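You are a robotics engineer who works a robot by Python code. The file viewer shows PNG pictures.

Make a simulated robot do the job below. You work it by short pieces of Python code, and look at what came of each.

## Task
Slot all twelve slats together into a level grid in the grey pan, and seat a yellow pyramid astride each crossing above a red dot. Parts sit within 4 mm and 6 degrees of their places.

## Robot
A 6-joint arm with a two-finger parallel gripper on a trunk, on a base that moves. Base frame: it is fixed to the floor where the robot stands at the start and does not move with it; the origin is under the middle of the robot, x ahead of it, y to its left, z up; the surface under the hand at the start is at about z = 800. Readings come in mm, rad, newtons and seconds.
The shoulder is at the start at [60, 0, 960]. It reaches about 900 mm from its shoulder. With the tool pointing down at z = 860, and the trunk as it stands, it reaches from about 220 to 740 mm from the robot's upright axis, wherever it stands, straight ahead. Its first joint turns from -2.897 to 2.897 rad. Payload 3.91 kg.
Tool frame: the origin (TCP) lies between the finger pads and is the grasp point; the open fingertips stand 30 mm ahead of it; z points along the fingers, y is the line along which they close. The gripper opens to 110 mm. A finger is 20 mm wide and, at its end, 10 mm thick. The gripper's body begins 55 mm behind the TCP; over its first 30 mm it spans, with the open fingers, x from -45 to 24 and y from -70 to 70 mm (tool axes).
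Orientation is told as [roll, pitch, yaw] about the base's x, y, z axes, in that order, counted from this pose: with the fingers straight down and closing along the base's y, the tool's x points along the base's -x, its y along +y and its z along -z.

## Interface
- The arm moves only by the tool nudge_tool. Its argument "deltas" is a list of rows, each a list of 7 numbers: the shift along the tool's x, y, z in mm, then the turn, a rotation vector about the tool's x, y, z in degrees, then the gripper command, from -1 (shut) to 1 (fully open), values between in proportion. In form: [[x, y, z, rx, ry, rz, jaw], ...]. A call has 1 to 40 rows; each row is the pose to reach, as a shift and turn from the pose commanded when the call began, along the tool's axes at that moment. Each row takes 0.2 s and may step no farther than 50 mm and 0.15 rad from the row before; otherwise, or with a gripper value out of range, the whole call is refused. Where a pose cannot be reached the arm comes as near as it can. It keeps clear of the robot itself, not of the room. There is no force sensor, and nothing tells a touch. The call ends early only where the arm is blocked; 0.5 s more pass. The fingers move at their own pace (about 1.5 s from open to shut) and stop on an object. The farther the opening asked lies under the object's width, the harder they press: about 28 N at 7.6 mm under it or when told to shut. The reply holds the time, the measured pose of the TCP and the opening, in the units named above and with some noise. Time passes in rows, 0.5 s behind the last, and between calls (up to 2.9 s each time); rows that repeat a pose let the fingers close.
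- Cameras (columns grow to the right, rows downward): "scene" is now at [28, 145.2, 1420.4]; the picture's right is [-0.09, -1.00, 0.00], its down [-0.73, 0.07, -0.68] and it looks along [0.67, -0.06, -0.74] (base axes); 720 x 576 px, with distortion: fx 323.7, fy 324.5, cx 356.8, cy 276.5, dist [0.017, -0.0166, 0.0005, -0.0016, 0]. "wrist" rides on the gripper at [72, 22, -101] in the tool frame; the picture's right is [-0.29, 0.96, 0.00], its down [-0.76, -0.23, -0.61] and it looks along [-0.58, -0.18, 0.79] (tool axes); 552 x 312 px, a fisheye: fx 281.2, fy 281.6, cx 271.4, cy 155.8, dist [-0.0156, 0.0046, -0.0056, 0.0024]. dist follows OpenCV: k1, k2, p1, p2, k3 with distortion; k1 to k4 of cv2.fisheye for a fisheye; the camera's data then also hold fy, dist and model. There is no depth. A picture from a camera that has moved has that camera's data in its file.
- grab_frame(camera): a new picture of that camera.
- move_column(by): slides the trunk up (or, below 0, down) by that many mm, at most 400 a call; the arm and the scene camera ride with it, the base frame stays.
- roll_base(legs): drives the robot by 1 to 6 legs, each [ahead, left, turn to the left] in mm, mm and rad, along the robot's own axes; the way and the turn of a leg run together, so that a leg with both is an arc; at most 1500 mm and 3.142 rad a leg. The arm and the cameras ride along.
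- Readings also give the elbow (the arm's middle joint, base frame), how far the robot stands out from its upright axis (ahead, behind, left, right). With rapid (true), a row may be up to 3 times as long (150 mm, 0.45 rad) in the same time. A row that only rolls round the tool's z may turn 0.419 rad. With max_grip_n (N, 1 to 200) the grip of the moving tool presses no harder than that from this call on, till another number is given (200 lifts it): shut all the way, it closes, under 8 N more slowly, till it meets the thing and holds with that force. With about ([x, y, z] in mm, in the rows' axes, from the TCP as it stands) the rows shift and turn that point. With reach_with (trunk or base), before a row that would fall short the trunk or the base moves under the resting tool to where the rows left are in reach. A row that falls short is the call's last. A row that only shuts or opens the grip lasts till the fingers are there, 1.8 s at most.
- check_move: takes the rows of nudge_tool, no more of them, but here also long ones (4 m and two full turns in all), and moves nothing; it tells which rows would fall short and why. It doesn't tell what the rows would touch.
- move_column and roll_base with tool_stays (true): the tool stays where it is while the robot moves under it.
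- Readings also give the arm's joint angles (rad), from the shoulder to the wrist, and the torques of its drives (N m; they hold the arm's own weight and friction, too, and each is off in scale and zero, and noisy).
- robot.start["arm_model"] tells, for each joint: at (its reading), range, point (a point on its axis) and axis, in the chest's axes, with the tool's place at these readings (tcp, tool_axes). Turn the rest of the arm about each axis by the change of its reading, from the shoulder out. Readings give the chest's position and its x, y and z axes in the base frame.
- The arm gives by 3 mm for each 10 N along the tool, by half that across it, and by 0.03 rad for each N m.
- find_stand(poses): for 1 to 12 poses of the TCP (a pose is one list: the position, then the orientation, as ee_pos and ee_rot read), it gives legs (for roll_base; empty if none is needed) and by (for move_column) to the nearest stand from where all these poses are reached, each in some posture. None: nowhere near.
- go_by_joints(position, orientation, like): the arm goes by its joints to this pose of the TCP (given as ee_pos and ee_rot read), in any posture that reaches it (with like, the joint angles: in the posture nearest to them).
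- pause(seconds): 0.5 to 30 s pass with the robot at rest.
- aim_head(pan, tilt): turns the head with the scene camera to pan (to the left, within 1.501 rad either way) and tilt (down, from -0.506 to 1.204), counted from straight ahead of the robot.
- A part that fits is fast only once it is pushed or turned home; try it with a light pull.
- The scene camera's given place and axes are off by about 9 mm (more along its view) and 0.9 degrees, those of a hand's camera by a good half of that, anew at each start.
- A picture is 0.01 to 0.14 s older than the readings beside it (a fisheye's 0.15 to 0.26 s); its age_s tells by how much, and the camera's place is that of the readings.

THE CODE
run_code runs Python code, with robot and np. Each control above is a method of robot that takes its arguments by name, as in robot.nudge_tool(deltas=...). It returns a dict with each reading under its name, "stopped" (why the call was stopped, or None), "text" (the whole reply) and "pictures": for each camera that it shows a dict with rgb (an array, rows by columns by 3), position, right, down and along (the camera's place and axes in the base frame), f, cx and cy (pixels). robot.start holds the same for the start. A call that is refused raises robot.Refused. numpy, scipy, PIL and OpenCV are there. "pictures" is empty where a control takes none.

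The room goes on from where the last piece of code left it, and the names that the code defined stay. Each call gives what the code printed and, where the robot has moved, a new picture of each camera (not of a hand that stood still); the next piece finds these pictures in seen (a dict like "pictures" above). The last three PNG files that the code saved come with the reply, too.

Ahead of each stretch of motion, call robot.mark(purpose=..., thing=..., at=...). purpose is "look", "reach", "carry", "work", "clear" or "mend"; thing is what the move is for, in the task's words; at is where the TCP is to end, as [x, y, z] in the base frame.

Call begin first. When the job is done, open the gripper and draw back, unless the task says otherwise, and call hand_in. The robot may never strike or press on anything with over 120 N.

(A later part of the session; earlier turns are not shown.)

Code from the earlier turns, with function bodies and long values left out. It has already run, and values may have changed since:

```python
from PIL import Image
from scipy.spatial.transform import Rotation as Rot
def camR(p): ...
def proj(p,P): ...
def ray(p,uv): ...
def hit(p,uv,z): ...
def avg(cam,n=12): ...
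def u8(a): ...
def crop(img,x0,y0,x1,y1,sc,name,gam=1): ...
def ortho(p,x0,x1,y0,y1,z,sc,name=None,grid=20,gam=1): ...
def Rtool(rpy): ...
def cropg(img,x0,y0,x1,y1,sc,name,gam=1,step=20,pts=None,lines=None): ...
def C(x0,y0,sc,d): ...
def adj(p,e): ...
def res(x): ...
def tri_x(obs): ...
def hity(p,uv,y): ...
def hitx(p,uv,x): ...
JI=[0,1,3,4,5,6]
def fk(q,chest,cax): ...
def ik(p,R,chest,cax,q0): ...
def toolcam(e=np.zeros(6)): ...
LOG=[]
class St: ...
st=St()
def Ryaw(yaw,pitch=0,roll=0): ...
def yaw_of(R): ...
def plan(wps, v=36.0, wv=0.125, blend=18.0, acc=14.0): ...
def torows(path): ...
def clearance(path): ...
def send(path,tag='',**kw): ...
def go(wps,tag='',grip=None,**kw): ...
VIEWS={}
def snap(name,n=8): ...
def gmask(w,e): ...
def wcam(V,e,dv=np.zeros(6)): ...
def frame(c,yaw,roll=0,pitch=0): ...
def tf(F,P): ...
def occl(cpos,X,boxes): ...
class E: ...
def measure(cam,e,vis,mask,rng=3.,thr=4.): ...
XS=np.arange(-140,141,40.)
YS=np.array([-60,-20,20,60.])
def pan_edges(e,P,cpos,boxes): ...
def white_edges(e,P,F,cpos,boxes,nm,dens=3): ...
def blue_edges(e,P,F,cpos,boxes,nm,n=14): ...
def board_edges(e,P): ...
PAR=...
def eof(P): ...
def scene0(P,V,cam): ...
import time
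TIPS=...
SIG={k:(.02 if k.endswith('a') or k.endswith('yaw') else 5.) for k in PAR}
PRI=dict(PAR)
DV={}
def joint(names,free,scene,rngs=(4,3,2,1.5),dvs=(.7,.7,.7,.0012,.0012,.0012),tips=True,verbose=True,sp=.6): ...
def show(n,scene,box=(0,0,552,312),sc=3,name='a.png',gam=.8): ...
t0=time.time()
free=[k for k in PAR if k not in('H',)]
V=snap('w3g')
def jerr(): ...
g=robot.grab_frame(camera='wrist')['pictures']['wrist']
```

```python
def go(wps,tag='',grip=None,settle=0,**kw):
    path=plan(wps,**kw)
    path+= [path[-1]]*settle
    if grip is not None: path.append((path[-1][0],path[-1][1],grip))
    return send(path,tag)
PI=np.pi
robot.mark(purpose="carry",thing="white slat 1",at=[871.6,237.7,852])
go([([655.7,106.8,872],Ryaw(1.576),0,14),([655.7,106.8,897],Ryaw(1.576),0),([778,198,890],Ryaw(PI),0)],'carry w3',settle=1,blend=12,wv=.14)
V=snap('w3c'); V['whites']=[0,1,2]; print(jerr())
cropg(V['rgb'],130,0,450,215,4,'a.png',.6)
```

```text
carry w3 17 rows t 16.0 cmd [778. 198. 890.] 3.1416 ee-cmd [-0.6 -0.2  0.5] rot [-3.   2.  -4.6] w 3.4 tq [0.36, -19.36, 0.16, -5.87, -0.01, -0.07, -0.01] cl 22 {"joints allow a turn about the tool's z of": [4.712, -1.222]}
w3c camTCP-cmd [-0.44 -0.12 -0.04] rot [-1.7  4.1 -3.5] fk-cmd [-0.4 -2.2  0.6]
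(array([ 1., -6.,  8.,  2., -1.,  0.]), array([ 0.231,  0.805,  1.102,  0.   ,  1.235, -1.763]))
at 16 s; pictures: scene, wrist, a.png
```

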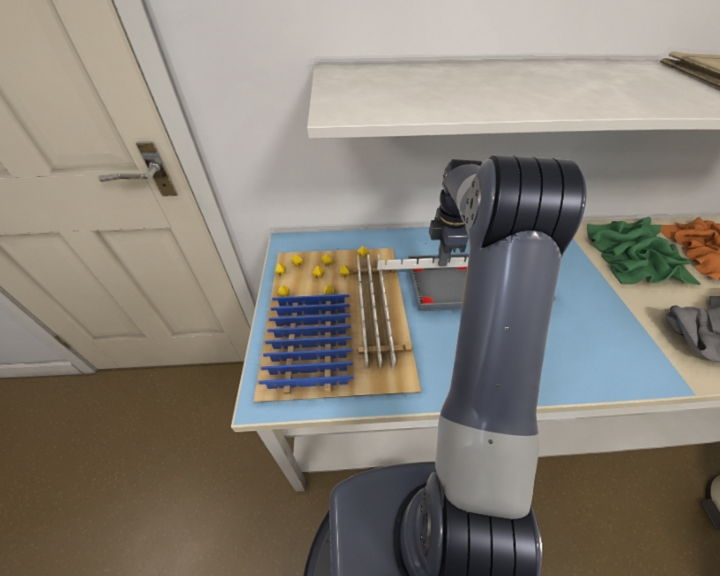

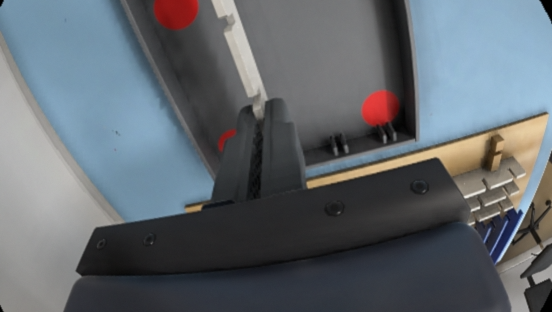

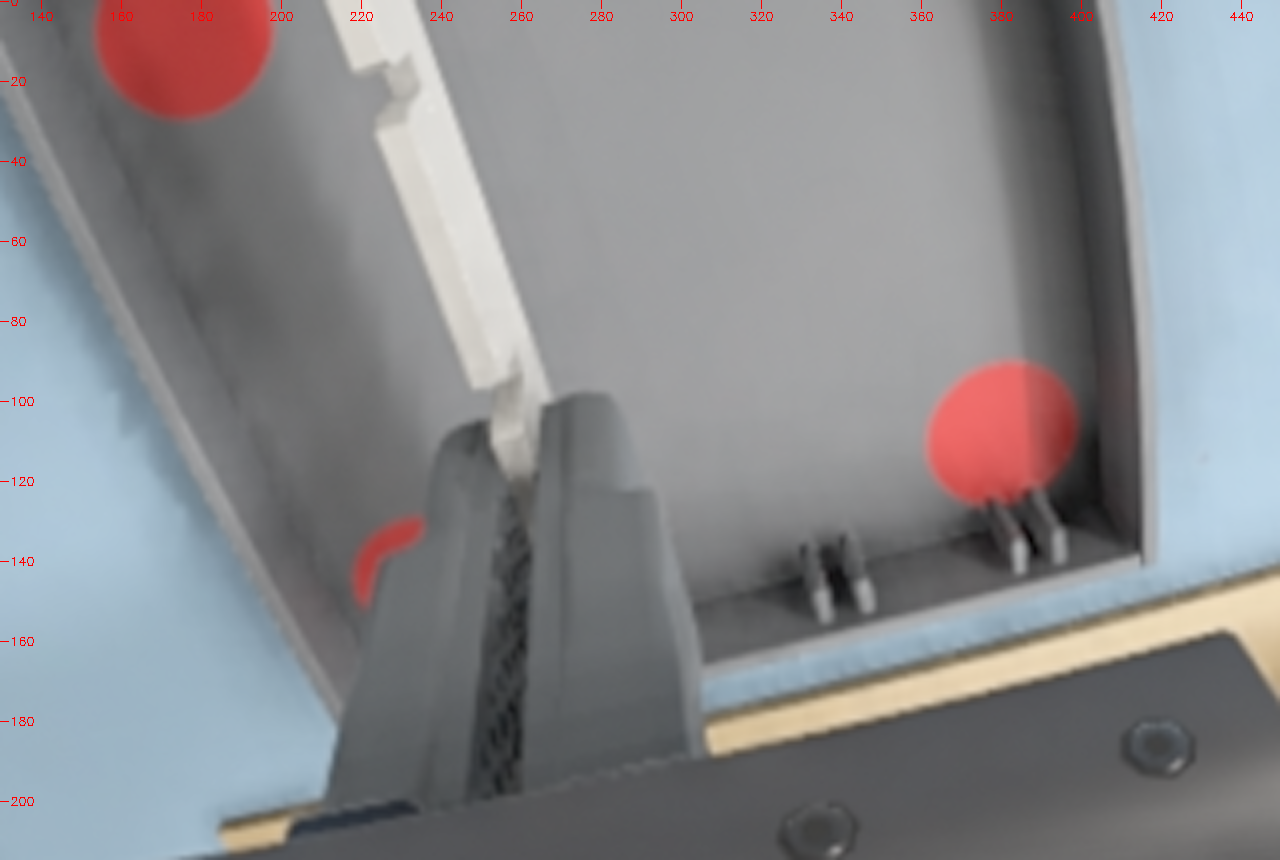

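```python
V=VIEWS['w3c']=dict(VIEWS['w3c'],**{k:v for k,v in avg('wrist',24).items() if k=='rgb'})
cropg(V['rgb'],320,110,425,170,12,'a.png',.55,10)
cropg(V['rgb'],200,0,290,130,9,'b.png',1.2,10)
PAR.update(hx=0,hy=0,hz=17,ha=0,hp=0,hr=0); PRI.update(hx=0,hy=0,hz=17,ha=0,hp=0,hr=0); SIG.update(hx=2,hy=1,hz=2,ha=.004,hp=.004,hr=.01)
def heldF(P,cam,pre='h'):
    # slat frame (x along the slat = tool x, z up) in the world
    R=cam['Rt']@np.diag([1,-1,-1.])@Rot.from_euler('zyx',[P[pre+'a'],P[pre+'p'],P[pre+'r']]).as_matrix()
    return cam['pt']+cam['Rt']@np.array([P[pre+'x'],P[pre+'y'],P[pre+'z']]),R
def held_white(e,P,F,boxes,nm='held'):
    h=P['wt']/2; k=P['pitch']/40; xs=XS*k; g=P['wg']/2; L=P['wL']/2
    a=np.r_[-L,xs+g]; b=np.r_[xs-g,L]
    for u,v in list(zip(a,b))[4:7]:
        e.seg(F,[u,h,0],[v,h,0],[0,-1,0],'lum',nm+'t',12,.1)
        e.seg(F,[u,-h,0],[u,h,0],[1,0,0],'lum',nm+'e',2,.6)
    e.seg(F,[15,-h,-P['H']],[80,-h,-P['H']],[0,1,0],'lum',nm+'b',24,.02)
    boxes.append((F,[-L,-h,-P['H']],[L,h,0]))
def scene1(P,V,cam):
    e=E(); boxes=[]; cp=cam['position']; pan_edges(e,P,cp,boxes)
    if not V.get('noboard'): board_edges(e,P)
    for i in V.get('whites',range(4)): white_edges(e,P,frame([P[f'w{i}x'],P[f'w{i}y'],P['wz']],P[f'w{i}a']),cp,boxes,f'w{i}')
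    for i in V.get('blues',range(8)): blue_edges(e,P,frame([P[f'b{i}x'],P[f'b{i}y'],P['bz']],P[f'b{i}a']),cp,boxes,f'b{i}')
    return e.done(),boxes
TIPS=TIPS[:4]
VIEWS['w3g']['w']=11.5; VIEWS['w3g']['whites']=[0,1,2,3]; VIEWS['w3c']['blues']=[]; VIEWS['w3c']['whites']=[]
free=[k for k in PAR if k not in('H','hx','hy','hz','ha','hp','hr')]
Ms,rr,off=joint(['v0','v1','v2','w3h','w3g','w3c'],free,scene1,rngs=(4,3,2,1.5),dvs=(1,1,1,.0015,.0015,.0015))
show('w3c',scene1,name='c.png')
```

```text
px 870.97±0.68, py 178.82±0.65, pyaw 0.0058±0.0016, pL 328.92±0.81, pW 169.51±0.49, pt 3.65±0.15, pzr 826.96±0.88, zt 802.23±0.98, pzf 805.98±0.89, dr 15.94±0.07, pitch 39.95±0.09, wt 4.30±0.06, wg 5.88±0.52, wL 318.19±1.30, bt 4.68±0.07, bL 183.57±0.56, wz 833.24±0.91, bz 833.01±0.94, Bx 509.79±0.50, By 108.36±0.59, Byaw 0.0071±0.0018, BL 330.50±0.75, BW 431.40±1.10, zB 801.48±0.93, w0x 570.75±0.44, w0y 107.46±0.53, w0a 1.5768±0.0019, w1x 598.72±0.42, w1y 107.64±0.53, w1a 1.5761±0.0018, w2x 626.80±0.42, w2y 107.68±0.55, w2a 1.5760±0.0019, w3x 654.70±0.43, w3y 107.88±0.54, w3a 1.5755±0.0020, b0x 451.72±0.77, b0y -82.44±0.58, b0a 0.0042±0.0034, b1x 450.75±0.71, b1y -52.55±0.54, b1a 0.0052±0.0032, b2x 450.95±0.62, b2y -22.46±0.51, b2a 0.0065±0.0026, b3x 450.73±0.59, b3y 7.53±0.50, b3a 0.0057±0.0023, b4x 450.49±0.70, b4y 37.34±0.50, b4a 0.0064±0.0025, b5x 450.09±0.63, b5y 67.29±0.51, b5a 0.0058±0.0023, b6x 449.95±0.64, b6y 97.36±0.53, b6a 0.0067±0.0025, b7x 449.83±0.65, b7y 127.34±0.57, b7a 0.0073±0.0027, e0 3.09±0.22, e1 1.91±0.44, e2 -2.03±0.57, e3 0.0037±0.0011, e4 0.0004±0.0012, e5 -0.0054±0.0012, fa 9.36±0.10, fz 30.36±0.65
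v0 309 med|r| 0.11 dv [-0.14  0.5   0.23  0.14  0.12  1.07]
v1 424 med|r| 0.11 dv [ 1.01 -1.25  1.04 -0.4   1.19  0.11]
v2 485 med|r| 0.11 dv [-0.28  2.35 -1.92 -0.56  0.43  0.4 ]
w3h 296 med|r| 0.13 dv [-0.83  1.63  0.24  0.29 -0.69  1.4 ]
w3g 249 med|r| 0.11 dv [-0.6  -3.33 -0.72 -0.65 -2.76  0.24]
w3c 106 med|r| 0.18 dv [ 0.43 -0.69  0.61 -1.81  0.72 -3.25]
tips [ 0.1 -0.  -0.1  0.2 -0.2  0.   0.1 -0. ]
at 16 s; pictures: a.png, b.png, c.png
```

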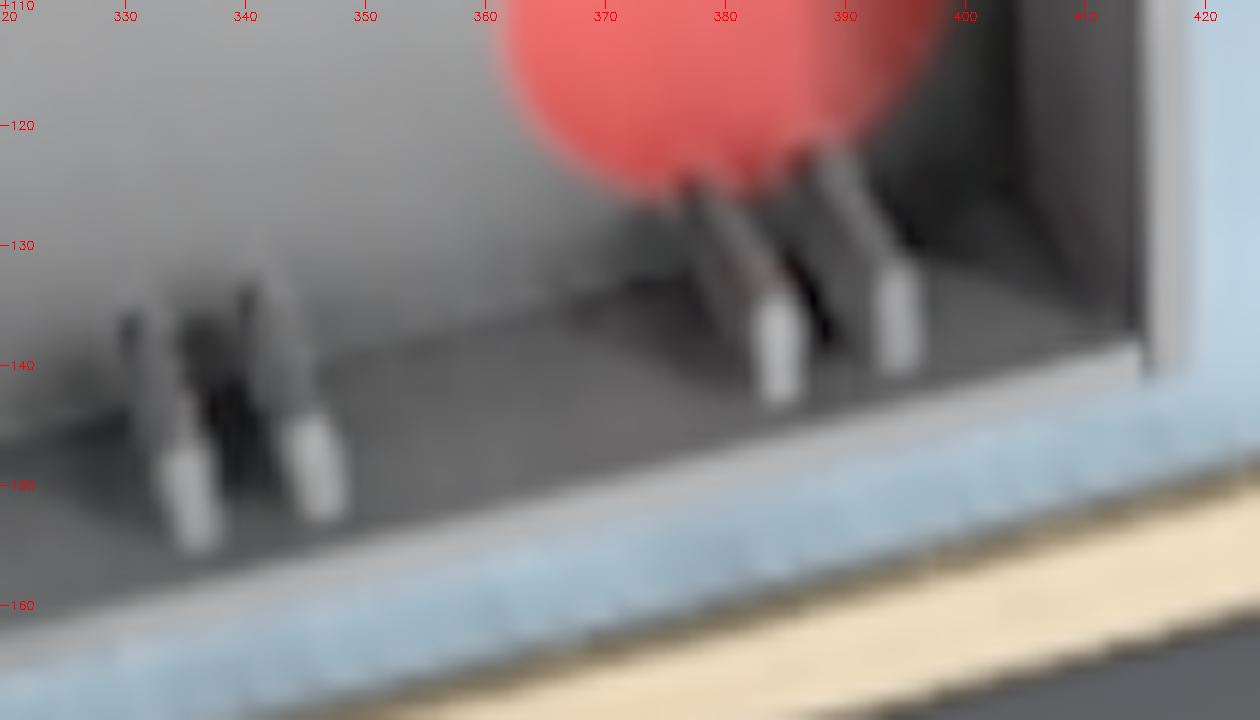

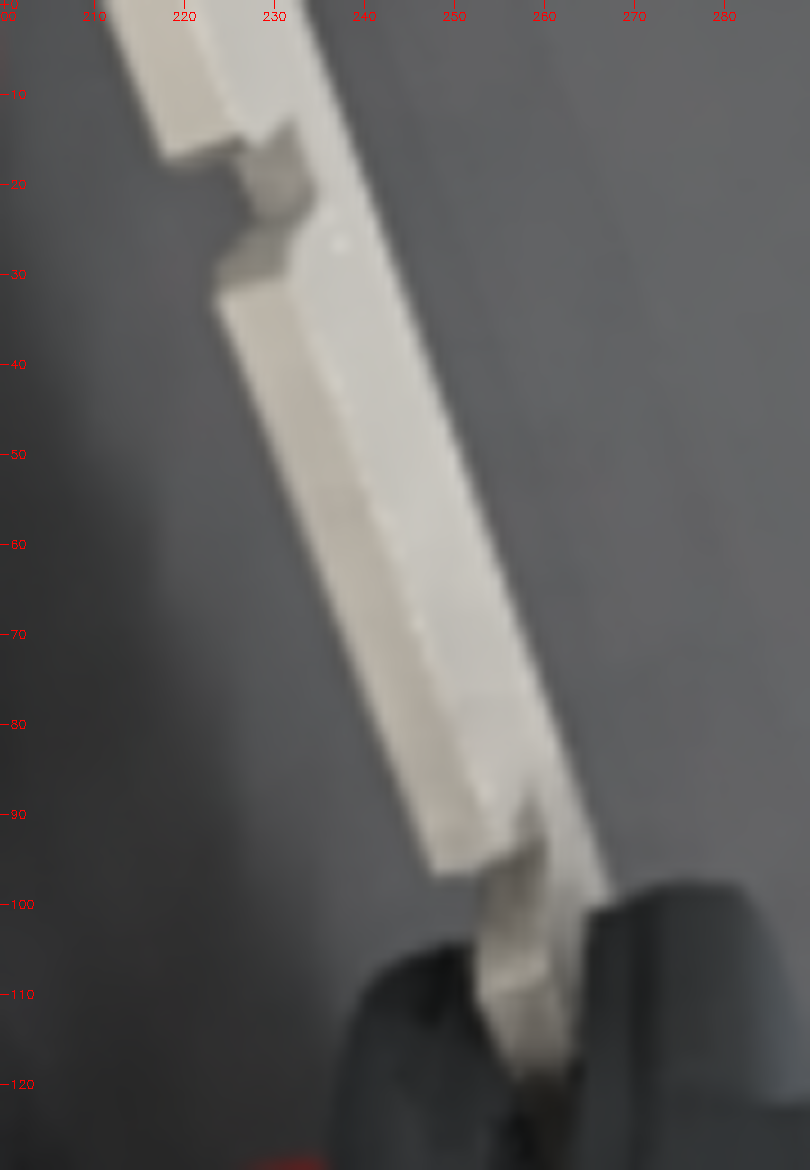

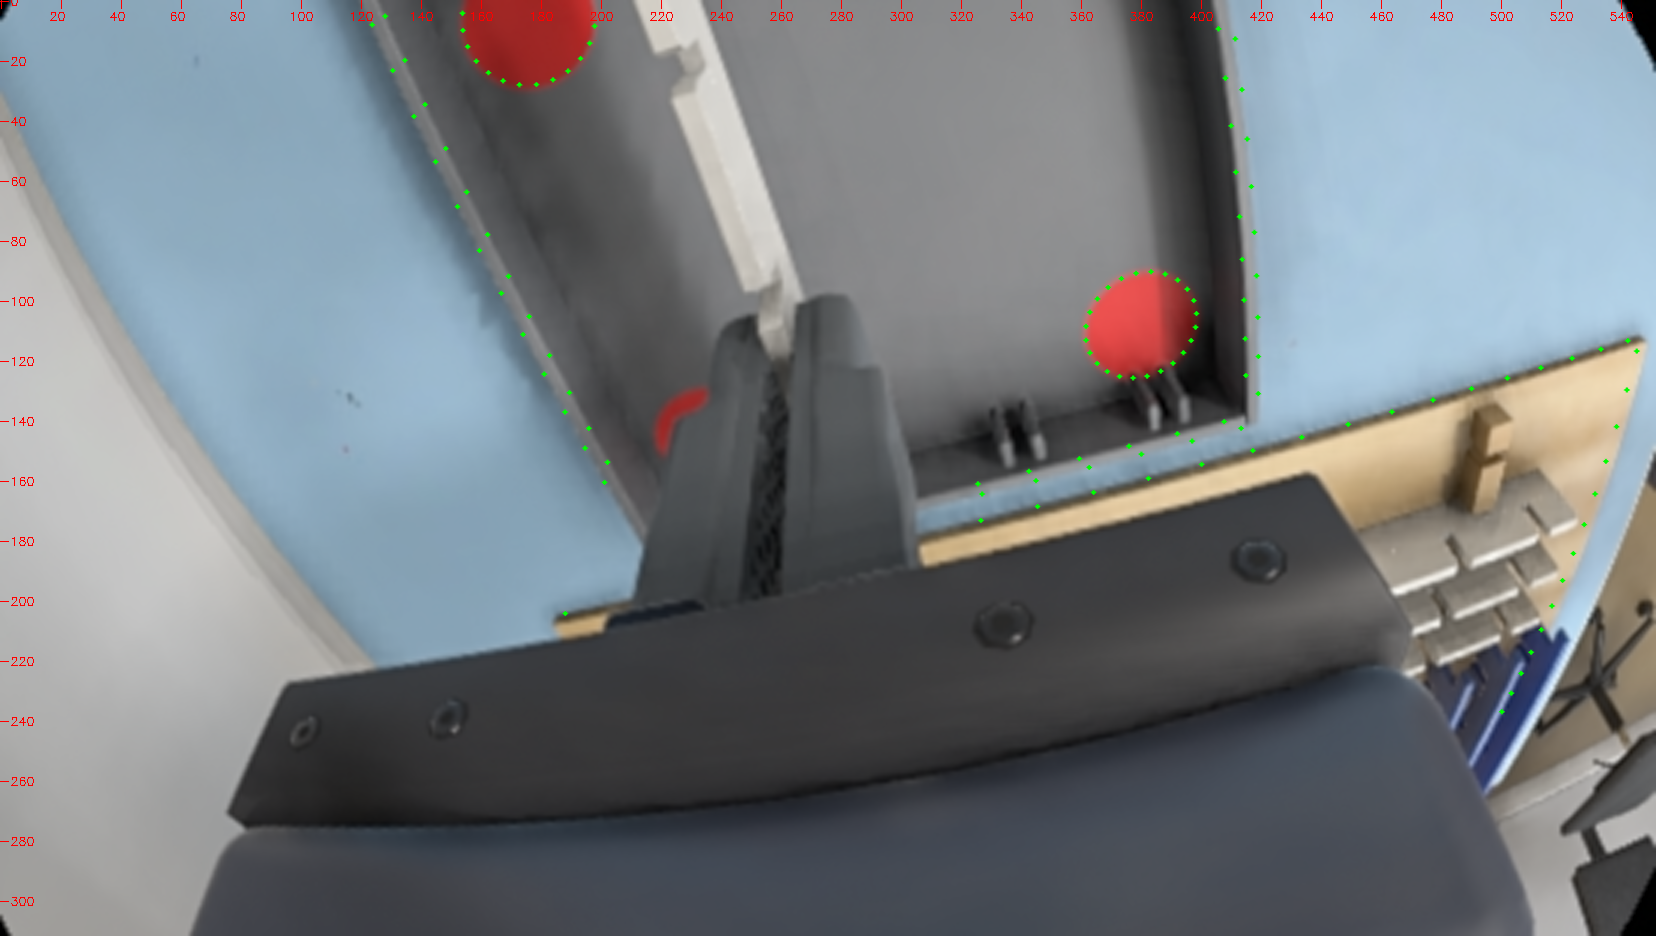

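```python
def addp(**kw):
    for k,(v,s_) in kw.items(): PAR[k]=v; PRI[k]=v; SIG[k]=s_
addp(rg=(5.4,1),rt=(2.6,1),rl=(8,3),rz=(822,4),pze=(827,3),pte=(3.6,1))
PRI.update(hy=0,ha=0,hr=0); SIG.update(hy=.15,ha=.001,hr=.003,hp=.003,H=2)
def pan_edges(e,P,cpos,boxes,ribs=True):
    F=frame([P['px'],P['py'],0],P['pyaw']); L,Wd,zb,zf=P['pL']/2,P['pW']/2,P['zt'],P['pzf']; c=(cpos-F[0])@F[1]; k=P['pitch']/40
    for i in (0,3,4,7):
        for j in (0,3): e.circ(F,[XS[i]*k,YS[j]*k,zf],P['dr'],'red','dot',32)
    for ax in (0,1):
        t,zr=(P['pte'],P['pze']) if ax==0 else (P['pt'],P['pzr'])
        for s_ in (-1,1):
            a,b=(L,Wd) if ax==0 else (Wd,L)
            def Pt(u,v,z): return [s_*u,v,z] if ax==0 else [v,s_*u,z]
            out=np.array(Pt(1,0,0)); n=20 if ax==0 else 60
            if s_*c[ax]>a+8: e.seg(F,Pt(a,-b,zb),Pt(a,b,zb),out,'table','panbot',n,.03)
            elif s_*c[ax]<a-2: e.seg(F,Pt(a,-b,zr),Pt(a,b,zr),out,'table','panout',n,.03)
            e.seg(F,Pt(a-t,-b+t,zr),Pt(a-t,b-t,zr),out,'lum','panin',n,.04)
            p1=np.array(Pt(a-t,-b,zb)); p2=np.array(Pt(a,b,zr)); boxes.append((F,np.minimum(p1,p2),np.maximum(p1,p2)))
    if ribs:
        for s_ in(-1,1):
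            xi=s_*(L-P['pte']); xo=xi-s_*P['rl']
            for y in YS*k:
                if np.linalg.norm(c-[xi,y,820])>300: continue
                for u in(-1,1):
                    y1=y+u*P['rg']/2; y2=y1+u*P['rt']; z=P['rz']
                    e.seg(F,[xi,y1,z],[xo,y1,z],[0,u,0],'lum','rib',3,.3); e.seg(F,[xi,y2,z],[xo,y2,z],[0,-u,0],'lum','rib',3,.3)
                    e.seg(F,[xo,y1,z],[xo,y2,z],[s_,0,0],'lum','ribe',1); e.seg(F,[xi,y1,z],[xi,y2,z],[-s_,0,0],'lum','ribe',1)
    return F
def board_edges(e,P,cp):
    F=frame([P['Bx'],P['By'],0],P['Byaw']); a,b=P['BL']/2,P['BW']/2; z=P['zB']; c=(cp-F[0])@F[1]
    for s_ in(-1,1):
        if s_*c[0]<a+30: e.seg(F,[s_*a,-b,z],[s_*a,b,z],[-s_,0,0],'wood','board',24,.02)
        if s_*c[1]<b+30: e.seg(F,[-a,s_*b,z],[a,s_*b,z],[0,-s_,0],'wood','board',18,.02)
def scene1(P,V,cam):
    e=E(); boxes=[]; cp=cam['position']
    if not V.get('nopan'): pan_edges(e,P,cp,boxes)
    if not V.get('noboard'): board_edges(e,P,cp)
    for i in V.get('whites',range(4)): white_edges(e,P,frame([P[f'w{i}x'],P[f'w{i}y'],P['wz']],P[f'w{i}a']),cp,boxes,f'w{i}')
    for i in V.get('blues',range(8)): blue_edges(e,P,frame([P[f'b{i}x'],P[f'b{i}y'],P['bz']],P[f'b{i}a']),cp,boxes,f'b{i}')
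    if V.get('held')=='white': held_white(e,P,heldF(P,cam),boxes)
    return e.done(),boxes
VIEWS['w3c']['held']='white'
import inspect
# held edges ride with the hand: recompute them when the view's pose changes
def joint(names,free,scene,rngs=(4,3,2,1.5),dvs=(1,1,1,.0015,.0015,.0015),tips=True,verbose=True,sp=.6):
    for n in names: DV.setdefault(n,np.zeros(6))
    nf=len(free); dvs=np.array(dvs)
    for rng in rngs:
        Ms=[]
        for n in names:
            V=VIEWS[n]; cam=wcam(V,eof(PAR),DV[n]); e,bx=scene(PAR,V,cam)
            idx,uv,nn,stg=measure(cam,e,~occl(cam['position'],e.X,bx)&~np.char.endswith(e.nm,'x'),gmask(V['w'],eof(PAR)),rng); Ms.append((cam,idx,uv,nn,e.nm[idx],np.char.startswith(e.nm[idx],'held')))
        def rv(P,i,dv,X=None):
            V=VIEWS[names[i]]; cam0,idx,uv,nn,_,hd=Ms[i]; cam=wcam(V,eof(P),dv)
            if X is None: X=scene(P,V,cam0)[0].X[idx]
            X2=X.copy(); X2[hd]=(X[hd]-cam0['pt'])@cam0['Rt']@cam['Rt'].T+cam['pt']
            return ((proj(cam,X2)-uv)*nn).sum(1)/sp,X
        def rp(P):
            o=[[(P[k]-PRI[k])/SIG[k] for k in free]]
            if tips: o.append(((proj(toolcam(eof(P)),[[a*P['fa'],b*w/2,P['fz']] for (a,b,w),_ in TIPS])-np.array([u for _,u in TIPS]))/.4).ravel())
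            return np.concatenate(o)
        base=[rv(PAR,i,DV[n]) for i,n in enumerate(names)]; r0=np.concatenate([b[0] for b in base]); p0=rp(PAR); m=len(r0)
        J=np.zeros((m+len(p0)+6*len(names),nf+6*len(names))); off=np.r_[0,np.cumsum([len(b[0]) for b in base])]
        for j,k in enumerate(free):
            P=dict(PAR); h=SIG[k]*1e-3; P[k]+=h; ise=k in('e0','e1','e2','e3','e4','e5','fa','fz')
            for i,n in enumerate(names):
                try: J[off[i]:off[i+1],j]=(rv(P,i,DV[n],base[i][1] if ise else None)[0]-base[i][0])/h
                except IndexError: pass
            J[m:m+len(p0),j]=(rp(P)-p0)/h
        for i,n in enumerate(names):
            for j in range(6):
                d=DV[n].copy(); h=dvs[j]*1e-2; d[j]+=h; J[off[i]:off[i+1],nf+6*i+j]=(rv(PAR,i,d,base[i][1])[0]-base[i][0])/h; J[m+len(p0)+6*i+j,nf+6*i+j]=1/dvs[j]
        R_=np.r_[r0,p0,np.concatenate([DV[n]/dvs for n in names])]; dx=np.zeros(J.shape[1])
        for it in range(8):
            rr=R_+J@dx; w=np.ones(len(rr)); w[:m]=1/(1+(rr[:m]*sp/(rng*.25))**2)
            Hh=J.T@(J*w[:,None]); dx=-np.linalg.solve(Hh,J.T@(w*R_))
        for j,k in enumerate(free): PAR[k]+=dx[j]
        for i,n in enumerate(names): DV[n]=DV[n]+dx[nf+6*i:nf+6*i+6]
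    rr=(R_+J@dx); sd=np.sqrt(np.diag(np.linalg.inv(Hh)))
    if verbose:
        if nf: print(', '.join(f"{k} {PAR[k]:.{4 if SIG[k]<.1 else 2}f}±{sd[j]:.{4 if SIG[k]<.1 else 2}f}" for j,k in enumerate(free)))
        for i,n in enumerate(names):
            V=VIEWS[n]; cam=wcam(V,eof(PAR),DV[n]); s_=''
            if 'cmd_p' in V: s_=f"true-cmd {(cam['pt']-V['cmd_p']).round(2)} {(Rot.from_matrix(cam['Rt']@V['cmd_R'].T).as_rotvec()*1e3).round(1)}"
            print(n,len(Ms[i][1]),'med|r|',np.median(np.abs(rr[off[i]:off[i+1]]*sp)).round(2),'dv',(DV[n]*[1,1,1,1e3,1e3,1e3]).round(1),s_,'sd',(sd[nf+6*i:nf+6*i+6]*[1,1,1,1e3,1e3,1e3]).round(2) if len(names)==1 else '')
        if tips: print('tips',(rr[m+nf:m+len(p0)]*.4).round(1))
    return Ms,rr[:m]*sp,off
def resid(Ms,rr,off):
    for i,M in enumerate(Ms):
        r_=rr[off[i]:off[i+1]]; print({k:(int((M[4]==k).sum()),round(float(np.median(r_[M[4]==k])),2),round(float(np.std(r_[M[4]==k])),2)) for k in map(str,np.unique(M[4]))})
free=[k for k in PAR]
Ms,rr,off=joint(['v0','v1','v2','w3h','w3g','w3c'],free,scene1,rngs=(3,2.5,2,1.5))
resid(Ms[-1:],rr,off[-2:])
show('w3c',scene1,(190,0,430,170),6)
```

```text
px 871.40±0.69, py 179.20±0.67, pyaw 0.0053±0.0016, pL 329.08±0.80, pW 169.44±0.44, pt 3.68±0.12, pzr 825.67±0.83, zt 800.77±0.89, pzf 805.15±0.84, dr 15.87±0.07, pitch 39.96±0.09, wt 4.28±0.06, wg 5.91±0.51, wL 317.75±1.29, H 27.96±0.87, bt 4.67±0.07, bL 183.03±0.56, wz 833.79±0.85, bz 833.78±0.88, Bx 509.97±0.50, By 107.34±0.59, Byaw 0.0045±0.0019, BL 328.69±0.78, BW 428.12±1.20, zB 803.98±0.95, w0x 570.56±0.44, w0y 107.28±0.53, w0a 1.5760±0.0020, w1x 598.51±0.42, w1y 107.44±0.53, w1a 1.5755±0.0019, w2x 626.56±0.42, w2y 107.45±0.54, w2a 1.5755±0.0020, w3x 654.42±0.43, w3y 107.72±0.53, w3a 1.5750±0.0021, b0x 451.64±0.77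, b0y -82.24±0.59, b0a 0.0034±0.0034, b1x 450.76±0.71, b1y -52.44±0.56, b1a 0.0042±0.0032, b2x 450.94±0.63, b2y -22.47±0.52, b2a 0.0052±0.0027, b3x 450.78±0.60, b3y 7.45±0.51, b3a 0.0046±0.0024, b4x 450.56±0.70, b4y 37.22±0.51, b4a 0.0055±0.0026, b5x 450.33±0.63, b5y 67.12±0.51, b5a 0.0054±0.0024, b6x 450.18±0.64, b6y 97.15±0.53, b6a 0.0064±0.0026, b7x 450.04±0.65, b7y 127.04±0.57, b7a 0.0076±0.0027, e0 3.05±0.23, e1 1.88±0.42, e2 -1.97±0.57, e3 0.0041±0.0010, e4 0.0007±0.0012, e5 -0.0044±0.0013, fa 9.36±0.13, fz 30.46±0.61, hx -0.21±0.54, hy -0.05±0.14, hz 15.71±1.03, ha 0.0001±0.0010, hp -0.0001±0.0030, hr 0.0008±0.0029, rg 5.44±0.22, rt 2.76±0.17, rl 8.10±0.23, rz 822.22±0.83, pze 825.84±0.83, pte 3.50±0.17
v0 309 med|r| 0.1 dv [ 0.3  0.5  0.2 -0.9  0.2  0.7]  sd 
v1 489 med|r| 0.11 dv [ 0.9 -1.4  1.4 -0.3  1.5 -0.1]  sd 
v2 592 med|r| 0.11 dv [-0.4  2.3 -1.5 -1.   0.5  0.4] true-cmd [ 0.48  3.09 -1.55] [-0.   0.5  0.5] sd 
w3h 428 med|r| 0.11 dv [-1.   1.6  0.5  1.   0.4  2.3] true-cmd [-1.62  1.2   0.6 ] [-4.   3.5 -1.5] sd 
w3g 363 med|r| 0.1 dv [-0.8 -3.4 -0.4  0.1 -1.3  0.9] true-cmd [-1.2  -1.84 -0.11] [1.6 2.2 2. ] sd 
w3c 229 med|r| 0.18 dv [ 0.5 -0.3 -0.6  0.  -0.4 -4.4] true-cmd [ 0.05 -0.41 -0.66] [-1.7  3.8 -7.9] sd 
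tips [ 0.1  0.1 -0.2  0.3 -0.3 -0.   0.  -0.1]
{'board': (10, 0.28, 0.36), 'dot': (50, 0.26, 0.65), 'heldb': (18, -0.03, 0.05), 'helde': (1, 0.01, 0.0), 'heldt': (13, -0.01, 0.1), 'panin': (55, -0.0, 0.2), 'panout': (50, -0.01, 0.56), 'rib': (24, -0.11, 0.31), 'ribe': (8, -0.18, 0.08)}
at 16 s; pictures: a.png
```

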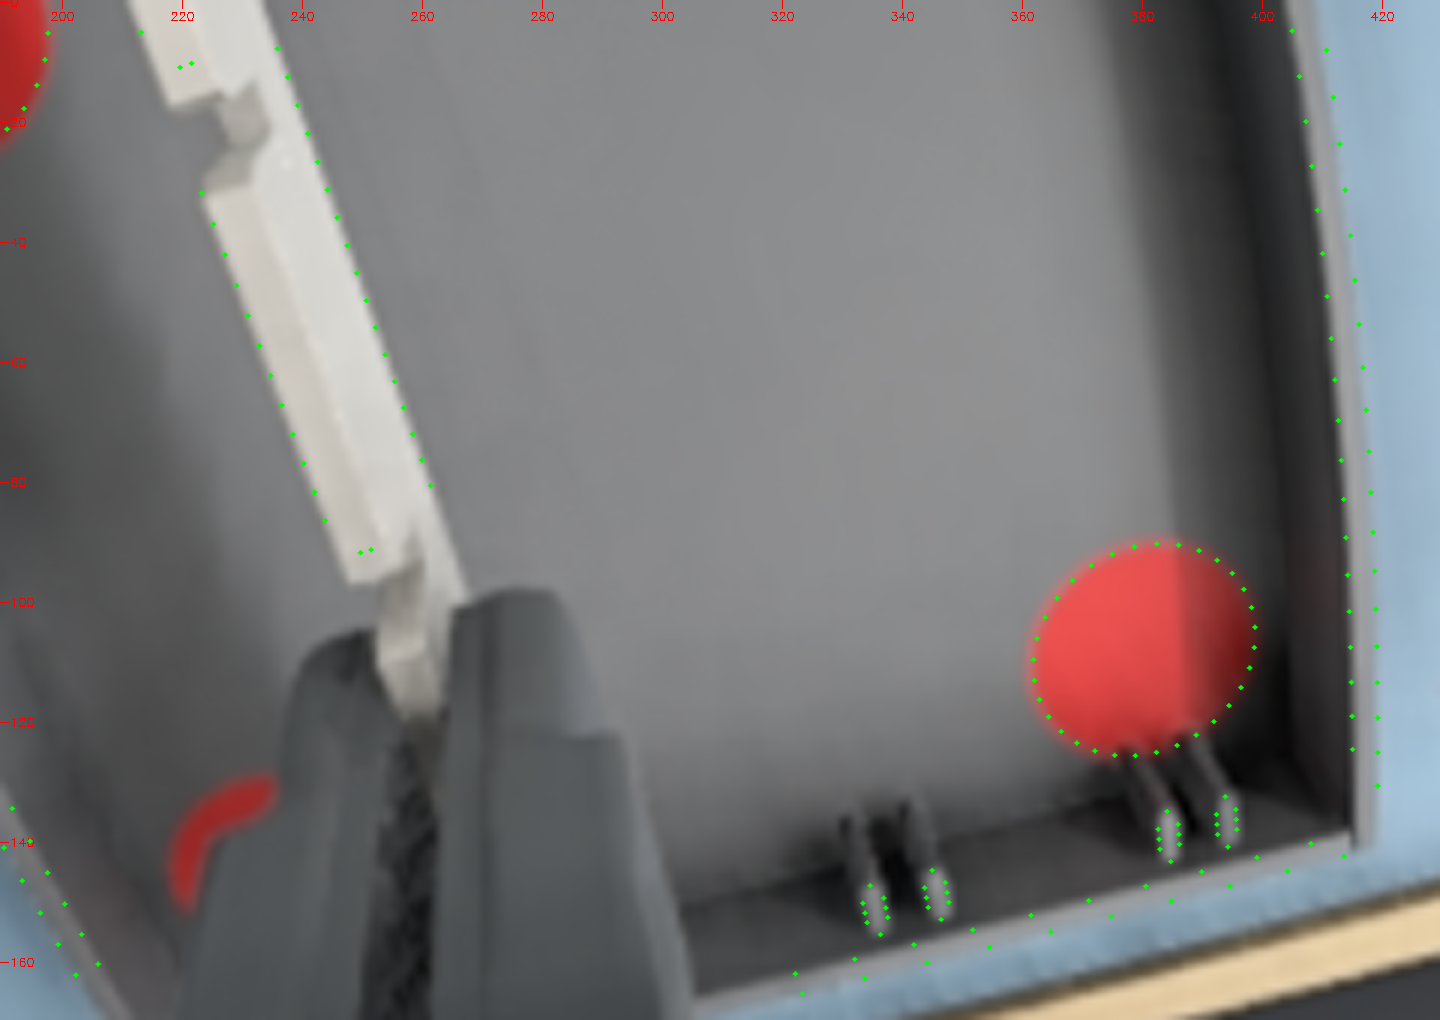

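```python
PAR['hx']=PRI['hx']=-2.7; PAR['hz']=PRI['hz']=16.2
Ms,rr,off=joint(['w3c'],['hx','hy','hz','ha','hp','hr'],scene1,rngs=(2.5,1.5),tips=False,dvs=(2,2,2,.004,.004,.004))
def panF(): return frame([PAR['px'],PAR['py'],0],PAR['pyaw'])
tgt=tf(panF(),[0,60*PAR['pitch']/40,0]); print(tgt)
go([([tgt[0]-PAR['hx'],tgt[1]+.4,875],Ryaw(PI+PAR['pyaw']+.006),0)],'hover w3',settle=1)
V=snap('w3p',16); V.update(whites=[],blues=[],held='white',noboard=True); print(jerr())
Ms,rr,off=joint(['w3p'],['hx','hy','hz','ha','hp','hr'],scene1,rngs=(5,3,2,1.5),tips=False,dvs=(2,2,2,.004,.004,.004)); resid(Ms,rr,off)
show('w3p',scene1)
```

```text
hx -2.72±0.19, hy -0.04±0.11, hz 15.62±0.55, ha 0.0000±0.0010, hp -0.0000±0.0030, hr 0.0009±0.0023
w3c 232 med|r| 0.13 dv [ 1.  -0.4 -0.3 -0.2 -1.7 -9.3] true-cmd [ 0.52 -0.48 -0.31] [ -1.9   2.5 -12.8] sd [0.24 0.16 0.12 1.62 2.17 0.95]
[871.082 239.135   0.   ]
hover w3 7 rows t 18.0 cmd [873.8 239.5 875. ] -3.1303 ee-cmd [ 2.   0.7 -1.7] rot [-3.   2.   3.3] w 3.4 tq [0.12, -22.83, 0.17, -6.09, -0.02, 0.03, -0.08] cl 22 {"joints allow a turn about the tool's z of": [4.887, -1.047]}
w3p camTCP-cmd [ 1.58  1.24 -1.45] rot [-3.5  3.1  2.3] fk-cmd [ 1.2 -0.4 -0.4]
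(array([ 2.,  1., -1., -0.,  1., -5.]), array([ 0.372,  1.008,  0.774,  0.   ,  1.36 , -1.915]))
hx -2.62±0.20, hy -0.07±0.11, hz 15.41±0.57, ha 0.0003±0.0010, hp -0.0004±0.0030, hr -0.0002±0.0024
w3p 204 med|r| 0.2 dv [ 0.1  0.9  0.2 -1.4 -3.3 -7. ] true-cmd [ 1.65  2.11 -1.29] [-4.8 -0.2 -4.7] sd [0.25 0.26 0.38 3.25 2.21 1.3 ]
{'dot': (90, 0.28, 0.25), 'heldb': (18, 0.04, 0.13), 'helde': (4, 0.01, 0.2), 'heldt': (14, 0.04, 0.04), 'panin': (35, -0.43, 0.26), 'panout': (43, 0.08, 0.13)}
at 18 s; pictures: scene, wrist, a.png
```

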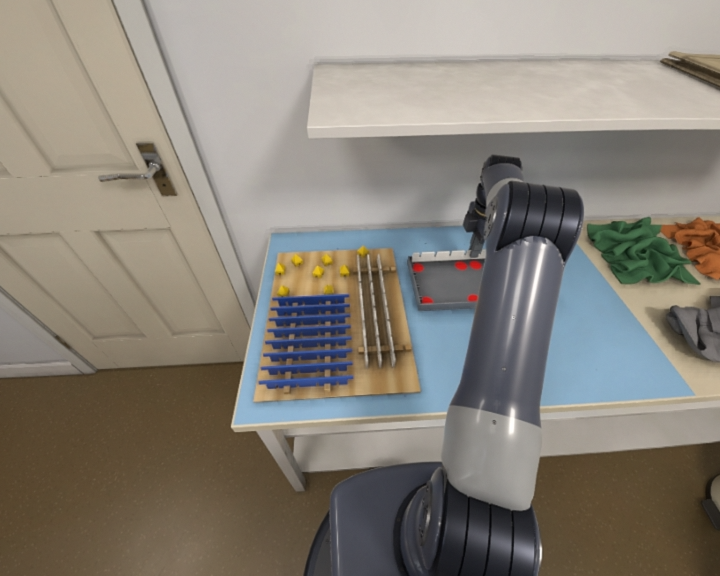

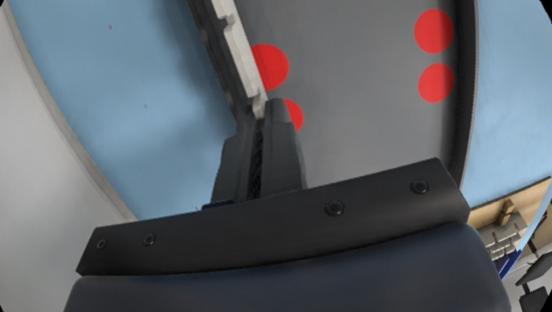

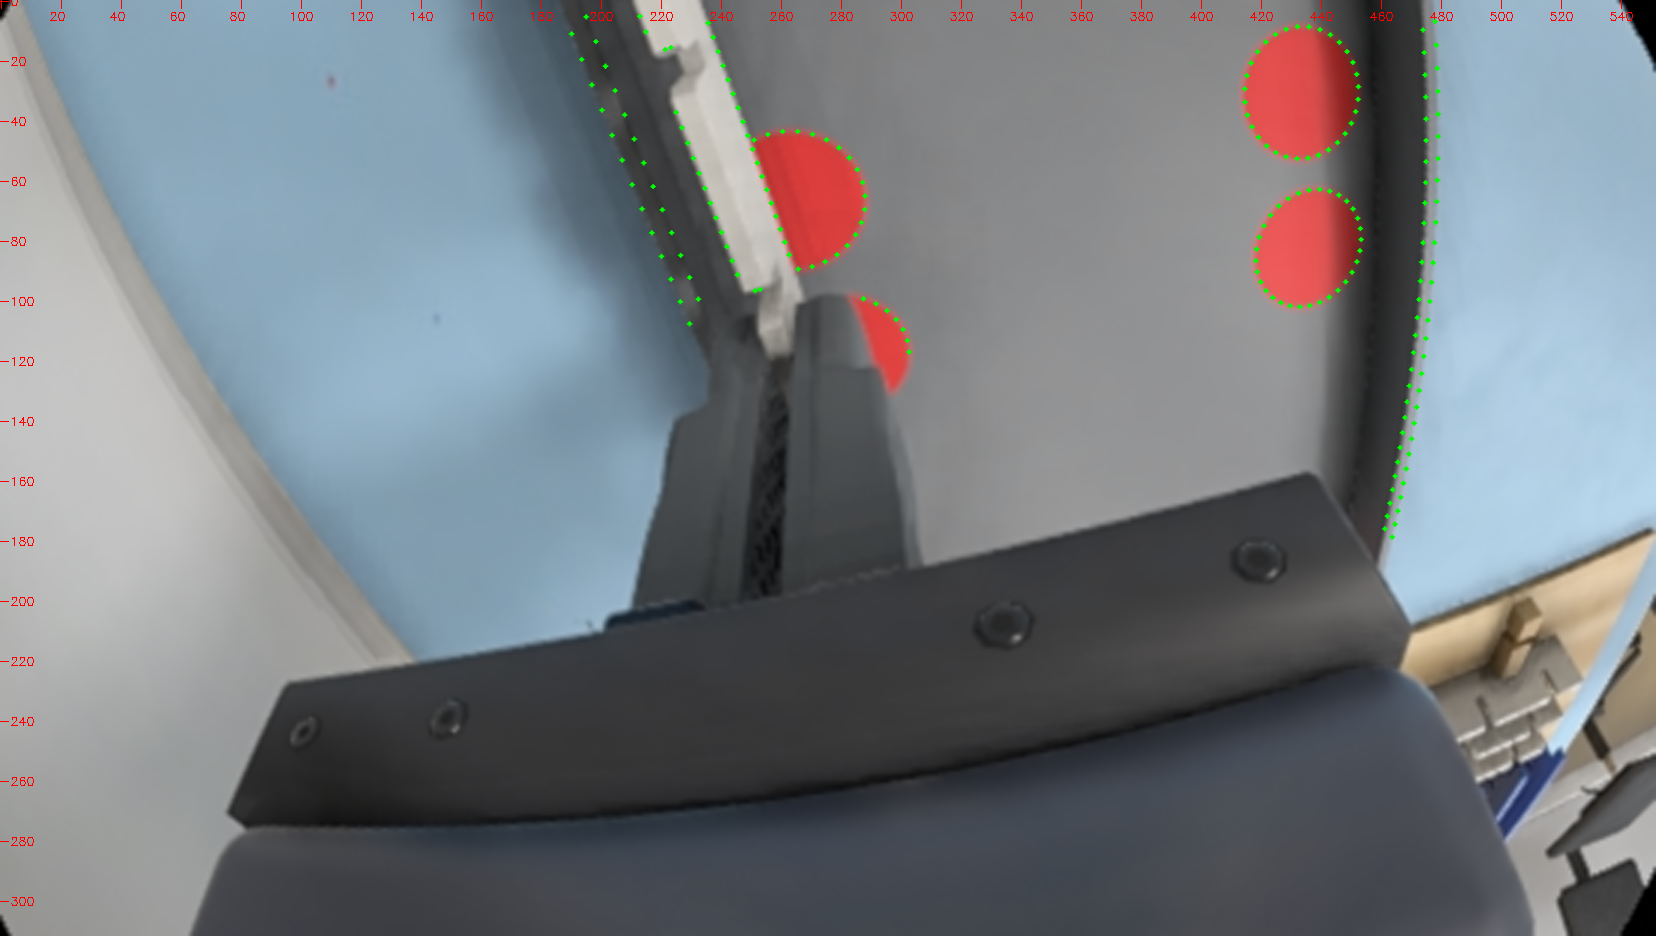

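```python
ALL=['v0','v1','v2','w3h','w3g','w3c','w3p']
Ms,rr,off=joint(ALL,list(PAR),scene1,rngs=(2.5,2,1.5),dvs=(1.3,1.3,1.2,.002,.002,.004))
resid(Ms,rr,off)
def slat_in_pan(n,L=157):
    cam=wcam(VIEWS[n],eof(PAR),DV[n]); F=heldF(PAR,cam); Fp=panF()
    X=tf(F,[[-L,0,-PAR['H']],[0,0,-PAR['H']],[L,0,-PAR['H']]]); return (X-Fp[0])@Fp[1]
print(slat_in_pan('w3p'))
```

```text
px 870.97±0.66, py 178.95±0.66, pyaw 0.0056±0.0017, pL 328.76±0.75, pW 169.12±0.40, pt 3.44±0.09, pzr 826.05±0.81, zt 800.61±0.86, pzf 805.02±0.82, dr 16.00±0.05, pitch 39.93±0.09, wt 4.28±0.06, wg 5.93±0.51, wL 317.62±1.30, H 28.10±0.77, bt 4.66±0.07, bL 183.01±0.58, wz 833.55±0.85, bz 833.59±0.88, Bx 509.75±0.58, By 107.10±0.66, Byaw 0.0054±0.0020, BL 328.76±0.79, BW 428.04±1.24, zB 803.77±0.95, w0x 570.37±0.52, w0y 107.09±0.58, w0a 1.5766±0.0020, w1x 598.33±0.50, w1y 107.27±0.57, w1a 1.5760±0.0020, w2x 626.38±0.49, w2y 107.30±0.58, w2a 1.5761±0.0021, w3x 654.25±0.49, w3y 107.56±0.57, w3a 1.5756±0.0022, b0x 451.62±0.85, b0y -82.51±0.69, b0a 0.0046±0.0035, b1x 450.74±0.79, b1y -52.68±0.65, b1a 0.0052±0.0033, b2x 450.86±0.72, b2y -22.70±0.62, b2a 0.0059±0.0027, b3x 450.66±0.68, b3y 7.23±0.60, b3a 0.0053±0.0025, b4x 450.44±0.77, b4y 37.01±0.60, b4a 0.0061±0.0026, b5x 450.21±0.70, b5y 66.90±0.60, b5a 0.0055±0.0025, b6x 450.03±0.71, b6y 96.91±0.62, b6a 0.0065±0.0027, b7x 449.87±0.72, b7y 126.78±0.64, b7a 0.0076±0.0028, e0 3.16±0.22, e1 2.08±0.42, e2 -1.99±0.57, e3 0.0051±0.0011, e4 -0.0001±0.0013, e5 -0.0040±0.0012, fa 9.36±0.13, fz 30.38±0.61, hx -2.71±0.36, hy -0.06±0.12, hz 15.53±0.79, ha 0.0001±0.0010, hp -0.0001±0.0030, hr 0.0008±0.0029, rg 5.49±0.21, rt 2.75±0.16, rl 8.10±0.23, rz 822.18±0.82, pze 825.79±0.81, pte 3.48±0.17
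v0 310 med|r| 0.09 dv [ 0.4  0.3  0.1 -1.3  0.1  2.3]  sd 
v1 488 med|r| 0.11 dv [ 1.  -1.3  1.3 -0.4  2.1  1.3]  sd 
v2 593 med|r| 0.11 dv [-0.4  2.5 -1.6 -1.4  0.9  1.8] true-cmd [ 0.44  3.27 -1.74] [-0.4  0.9  1.9] sd 
w3h 428 med|r| 0.12 dv [-1.1  1.4  0.2  1.9  0.7  3.6] true-cmd [-1.78  0.98  0.31] [-3.1  3.8 -0.1] sd 
w3g 363 med|r| 0.09 dv [-1.  -3.6 -0.7  0.8 -1.1  2.3] true-cmd [-1.38 -2.04 -0.39] [2.3 2.3 3.3] sd 
w3c 232 med|r| 0.16 dv [ 0.7 -0.7 -0.2  0.8 -1.2 -7.9] true-cmd [ 0.25 -0.84 -0.21] [ -0.9   3.  -11.4] sd 
w3p 205 med|r| 0.13 dv [-0.1  0.5  0.4 -0.2 -1.1 -6.5] true-cmd [ 1.51  1.71 -1.1 ] [-3.6  2.  -4.2] sd 
tips [ 0.1  0.2 -0.1  0.3 -0.3 -0.1  0.1 -0.2]
{'b0': (28, -0.04, 0.1), 'b0e': (4, -0.28, 0.35), 'b1': (28, -0.01, 0.09), 'b1e': (4, -0.22, 0.2), 'b2': (28, 0.01, 0.13), 'b2e': (4, 0.0, 0.08), 'b3': (28, 0.07, 0.12), 'b3e': (4, 0.1, 0.04), 'b4': (26, 0.11, 0.17), 'b4e': (2, -0.05, 0.02), 'b5': (26, 0.09, 0.23), 'b5e': (2, 0.05, 0.02), 'b6': (12, -0.04, 0.08), 'b7': (15, -0.02, 0.1), 'board': (34, 0.01, 0.09), 'w0': (27, 0.17, 0.08), 'w0e': (7, -0.12, 0.2), 'w1': (25, 0.23, 0.08), 'w1e': (6, 0.17, 0.18)}
{'b1': (1, 0.12, 0.0), 'b1e': (1, 0.47, 0.0), 'b2': (27, -0.01, 0.19), 'b2e': (2, 0.1, 0.08), 'b3': (27, 0.04, 0.13), 'b3e': (2, 0.04, 0.01), 'b4': (26, 0.11, 0.3), 'b5': (19, 0.17, 0.18), 'b6': (15, 0.28, 0.35), 'b7': (9, 0.42, 0.3), 'board': (28, 0.04, 0.19), 'dot': (52, -0.09, 0.11), 'panbot': (54, 0.02, 0.19), 'panin': (53, -0.09, 0.27), 'panout': (6, 0.28, 0.08), 'w0': (34, -0.01, 0.14), 'w0e': (6, -0.02, 0.29), 'w1': (36, 0.03, 0.11), 'w1e': (6, -0.11, 0.14), 'w2': (36, 0.08, 0.11), 'w2e': (6, 0.0, 0.25), 'w3': (36, 0.19, 0.26), 'w3e': (6, -0.02, 0.14)}
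{'b3': (27, -0.01, 0.28), 'b3e': (2, -0.04, 0.08), 'b4': (27, 0.04, 0.18), 'b4e': (2, 0.04, 0.0), 'b5': (27, 0.13, 0.19), 'b5e': (1, 0.11, 0.0), 'b6': (21, 0.15, 0.21), 'b7': (16, 0.32, 0.25), 'board': (27, 0.04, 0.15), 'dot': (130, -0.11, 0.2), 'panbot': (69, 0.01, 0.28), 'panin': (72, -0.09, 0.19), 'panout': (9, 0.51, 0.07), 'w0': (26, 0.02, 0.13), 'w0e': (4, -0.04, 0.17), 'w1': (38, 0.06, 0.13), 'w1e': (6, -0.09, 0.1), 'w2': (38, 0.16, 0.12), 'w2e': (6, -0.05, 0.18), 'w3': (38, 0.12, 0.12), 'w3e': (7, -0.1, 0.31)}
{'b5': (3, -0.09, 0.04), 'b5e': (1, -0.01, 0.0), 'b6': (16, -0.33, 0.09), 'b6e': (2, 0.04, 0.0), 'b7': (19, -0.27, 0.08), 'b7e': (2, -0.04, 0.01), 'board': (15, -0.06, 0.13), 'dot': (130, -0.06, 0.23), 'panbot': (64, -0.1, 0.12), 'panin': (78, 0.04, 0.19), 'panout': (19, 0.39, 0.07), 'rib': (12, 0.15, 0.53), 'ribe': (2, 0.22, 0.07), 'w0': (16, -0.17, 0.09), 'w0e': (3, -0.03, 0.17), 'w1': (16, -0.05, 0.1), 'w1e': (3, -0.01, 0.23), 'w2': (11, -0.09, 0.11), 'w2e': (1, -0.33, 0.0), 'w3': (12, -0.18, 0.22), 'w3e': (3, 0.04, 0.12)}
{'b5': (8, -0.48, 0.28), 'b5e': (2, -0.04, 0.01), 'b6': (12, -0.36, 0.07), 'b6e': (2, -0.06, 0.12), 'b7': (13, -0.23, 0.08), 'b7e': (2, 0.04, 0.06), 'board': (9, -0.1, 0.13), 'dot': (108, -0.03, 0.12), 'panbot': (54, 0.02, 0.11), 'panin': (67, -0.04, 0.14), 'panout': (17, 0.36, 0.08), 'rib': (12, -0.03, 0.33), 'ribe': (2, -0.03, 0.22), 'w0': (13, -0.19, 0.13), 'w0e': (2, -0.11, 0.0), 'w1': (14, -0.15, 0.09), 'w1e': (2, 0.03, 0.23), 'w2': (12, -0.01, 0.09), 'w2e': (2, 0.1, 0.02), 'w3': (8, -0.21, 0.22), 'w3e': (2, -0.05, 0.07)}
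{'board': (10, 0.15, 0.14), 'dot': (50, 0.07, 0.39), 'heldb': (19, -0.0, 0.07), 'helde': (4, 0.03, 0.05), 'heldt': (14, -0.13, 0.05), 'panin': (54, 0.11, 0.2), 'panout': (49, -0.08, 0.49), 'rib': (24, -0.05, 0.21), 'ribe': (8, -0.18, 0.08)}
{'dot': (90, 0.13, 0.1), 'heldb': (19, -0.02, 0.12), 'helde': (4, -0.02, 0.12), 'heldt': (14, 0.12, 0.05), 'panin': (34, -0.22, 0.18), 'panout': (44, 0.08, 0.15)}
[[-155.104   61.952  830.579]
 [   1.898   62.187  830.282]
 [ 158.9     62.423  829.985]]
at 18 s; pictures: none, as the robot has not moved
```

```python
for L in LOG:
    r_=L['r']; p_,R_,_=fk(r_['joint angles'],st.chest,st.cax)
    print(L['tag'],r_['chest position'],r_['robot x, y, heading'],r_['trunk travel left (down, up)'],np.array(r_['chest axes'])[2],r_['joint angles'],'fk-ee',(p_-r_['ee_pos']).round(1),(Rot.from_matrix(R_@Rtool(r_['ee_rot']).T).as_rotvec()*1e3).round(1))
```

```text
over w3 [675.7, -399.6, 959.9] [673.0, -401.2, 1.61] [-400.0, 190.0] [-0.001  0.001  1.   ] [-0.003, 0.569, 0.0, 1.529, 0.005, 1.045, 0.042] fk-ee [-0.5 -0.8 -0.4] [1.5 2.1 1.1]
grip w3 [675.7, -399.5, 959.9] [673.0, -401.2, 1.61] [-400.0, 190.0] [-0.001  0.001  1.   ] [-0.002, 0.623, 0.0, 1.56, 0.002, 0.958, 0.033] fk-ee [-0.5 -1.5  0.8] [-0.3 -0.5  0.4]
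carry w3 [676.0, -399.2, 959.9] [673.0, -401.2, 1.61] [-400.0, 190.0] [-0.     0.001  1.   ] [0.232, 0.799, 0.0, 1.11, 0.002, 1.234, -1.763] fk-ee [ 0.2 -2.   0.1] [ 2.1 -0.   2.9]
hover w3 [676.2, -399.1, 959.9] [673.0, -401.2, 1.61] [-400.0, 190.0] [0.    0.001 1.   ] [0.374, 1.009, 0.0, 0.773, 0.0, 1.361, -1.92] fk-ee [-0.8 -1.1  1.3] [ 1.8 -1.6 -0.6]
at 18 s; pictures: none, as the robot has not moved
```

```python
def nudge(d,dyaw=0,w=None,dp=0):
    return (st.p+np.array(d,float), Rot.from_rotvec([0,dp,dyaw]).as_matrix()@st.R, st.w if w is None else w)
def held_fit(name,kind='white',free=('hx','hy','hz','ha','hp','hr'),scene=None,**kw):
    V=snap(name,12); V.update(whites=[],blues=[],held=kind,noboard=True); V.update(kw); print('jerr',jerr()[0])
    DV[name]=np.array([0,0,0,0,0,st.dyaw])
    Ms,rr,off=joint([name],list(free),scene or scene1,rngs=(5,3,2,1.5),tips=False,dvs=(2,2,2,.002,.002,.008)); return Ms,rr,off
st.dyaw=-.007
send([nudge([-1.2,-1.4,-1],-.001),nudge([-1.9,-2.3,-3],-.0015),nudge([-1.9,-2.3,-5.5],-.0015),nudge([-1.9,-2.3,-6.3],-.0015),nudge([-1.9,-2.3,-6.3],-.0015)],'align')
resid(*held_fit('w3q')); print(slat_in_pan('w3q'))
```

```text
align 5 rows t 19.0 cmd [871.9 237.2 868.7] -3.1318 ee-cmd [ 2.1  1.6 -1.3] rot [-3.   1.   2.8] w 3.4 tq [0.01, -21.85, 0.2, -6.39, -0.03, -0.02, -0.02] cl 37 {"joints allow a turn about the tool's z of": [4.887, -1.047]}
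w3q camTCP-cmd [0.93 1.22 0.07] rot [-4.5  3.6  3.8] fk-cmd [ 0.4 -0.9  0.3]
jerr [ 2. -0. -0.  2.  4. -6.]
hx -3.65±0.20, hy -0.02±0.13, hz 15.02±0.71, ha 0.0001±0.0010, hp -0.0002±0.0030, hr -0.0001±0.0024
w3q 209 med|r| 0.14 dv [ 0.5  0.6 -0.   0.1 -0.6  1.5] true-cmd [1.47 1.8  0.05] [-4.4  3.   5.3] sd [0.19 0.15 0.22 1.83 1.52 1.14]
{'dot': (89, 0.15, 0.14), 'heldb': (19, 0.02, 0.13), 'helde': (2, 0.02, 0.02), 'heldt': (14, 0.02, 0.05), 'panin': (42, -0.19, 0.23), 'panout': (43, 0.13, 0.14)}
[[-158.031   58.353  826.082]
 [  -1.023   59.861  825.636]
 [ 155.984   61.37   825.191]]
at 19 s; pictures: scene, wrist
```

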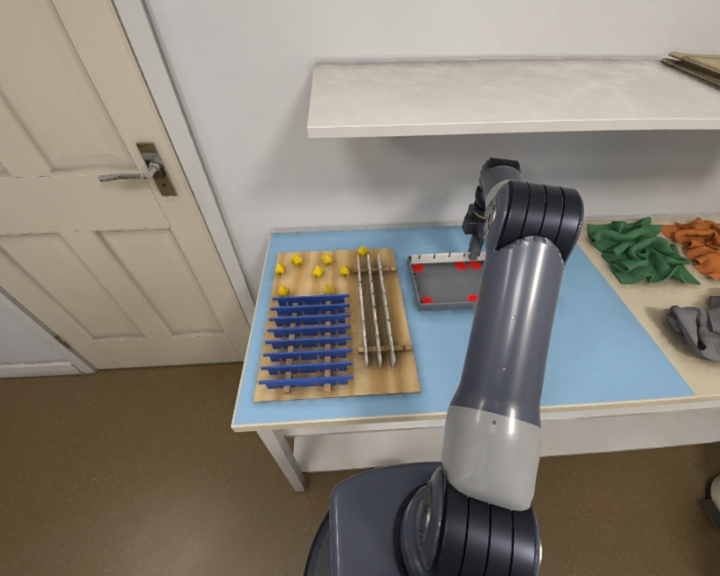

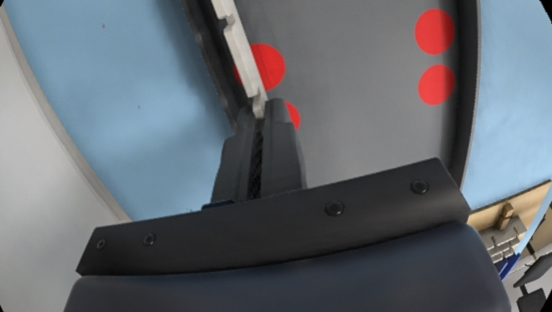

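```python
a=cropg(VIEWS['w3p']['rgb'],190,0,300,130,6,None,.9,10); b=cropg(VIEWS['w3q']['rgb'],190,0,300,130,6,None,.9,10)
Image.fromarray(np.hstack([a,b])).save('a.png')
Sx=avg('scene',12); cropg(Sx['rgb'],395,230,495,315,10,'b.png',.8,10)
```

```text
at 19 s; pictures: a.png, b.png
```

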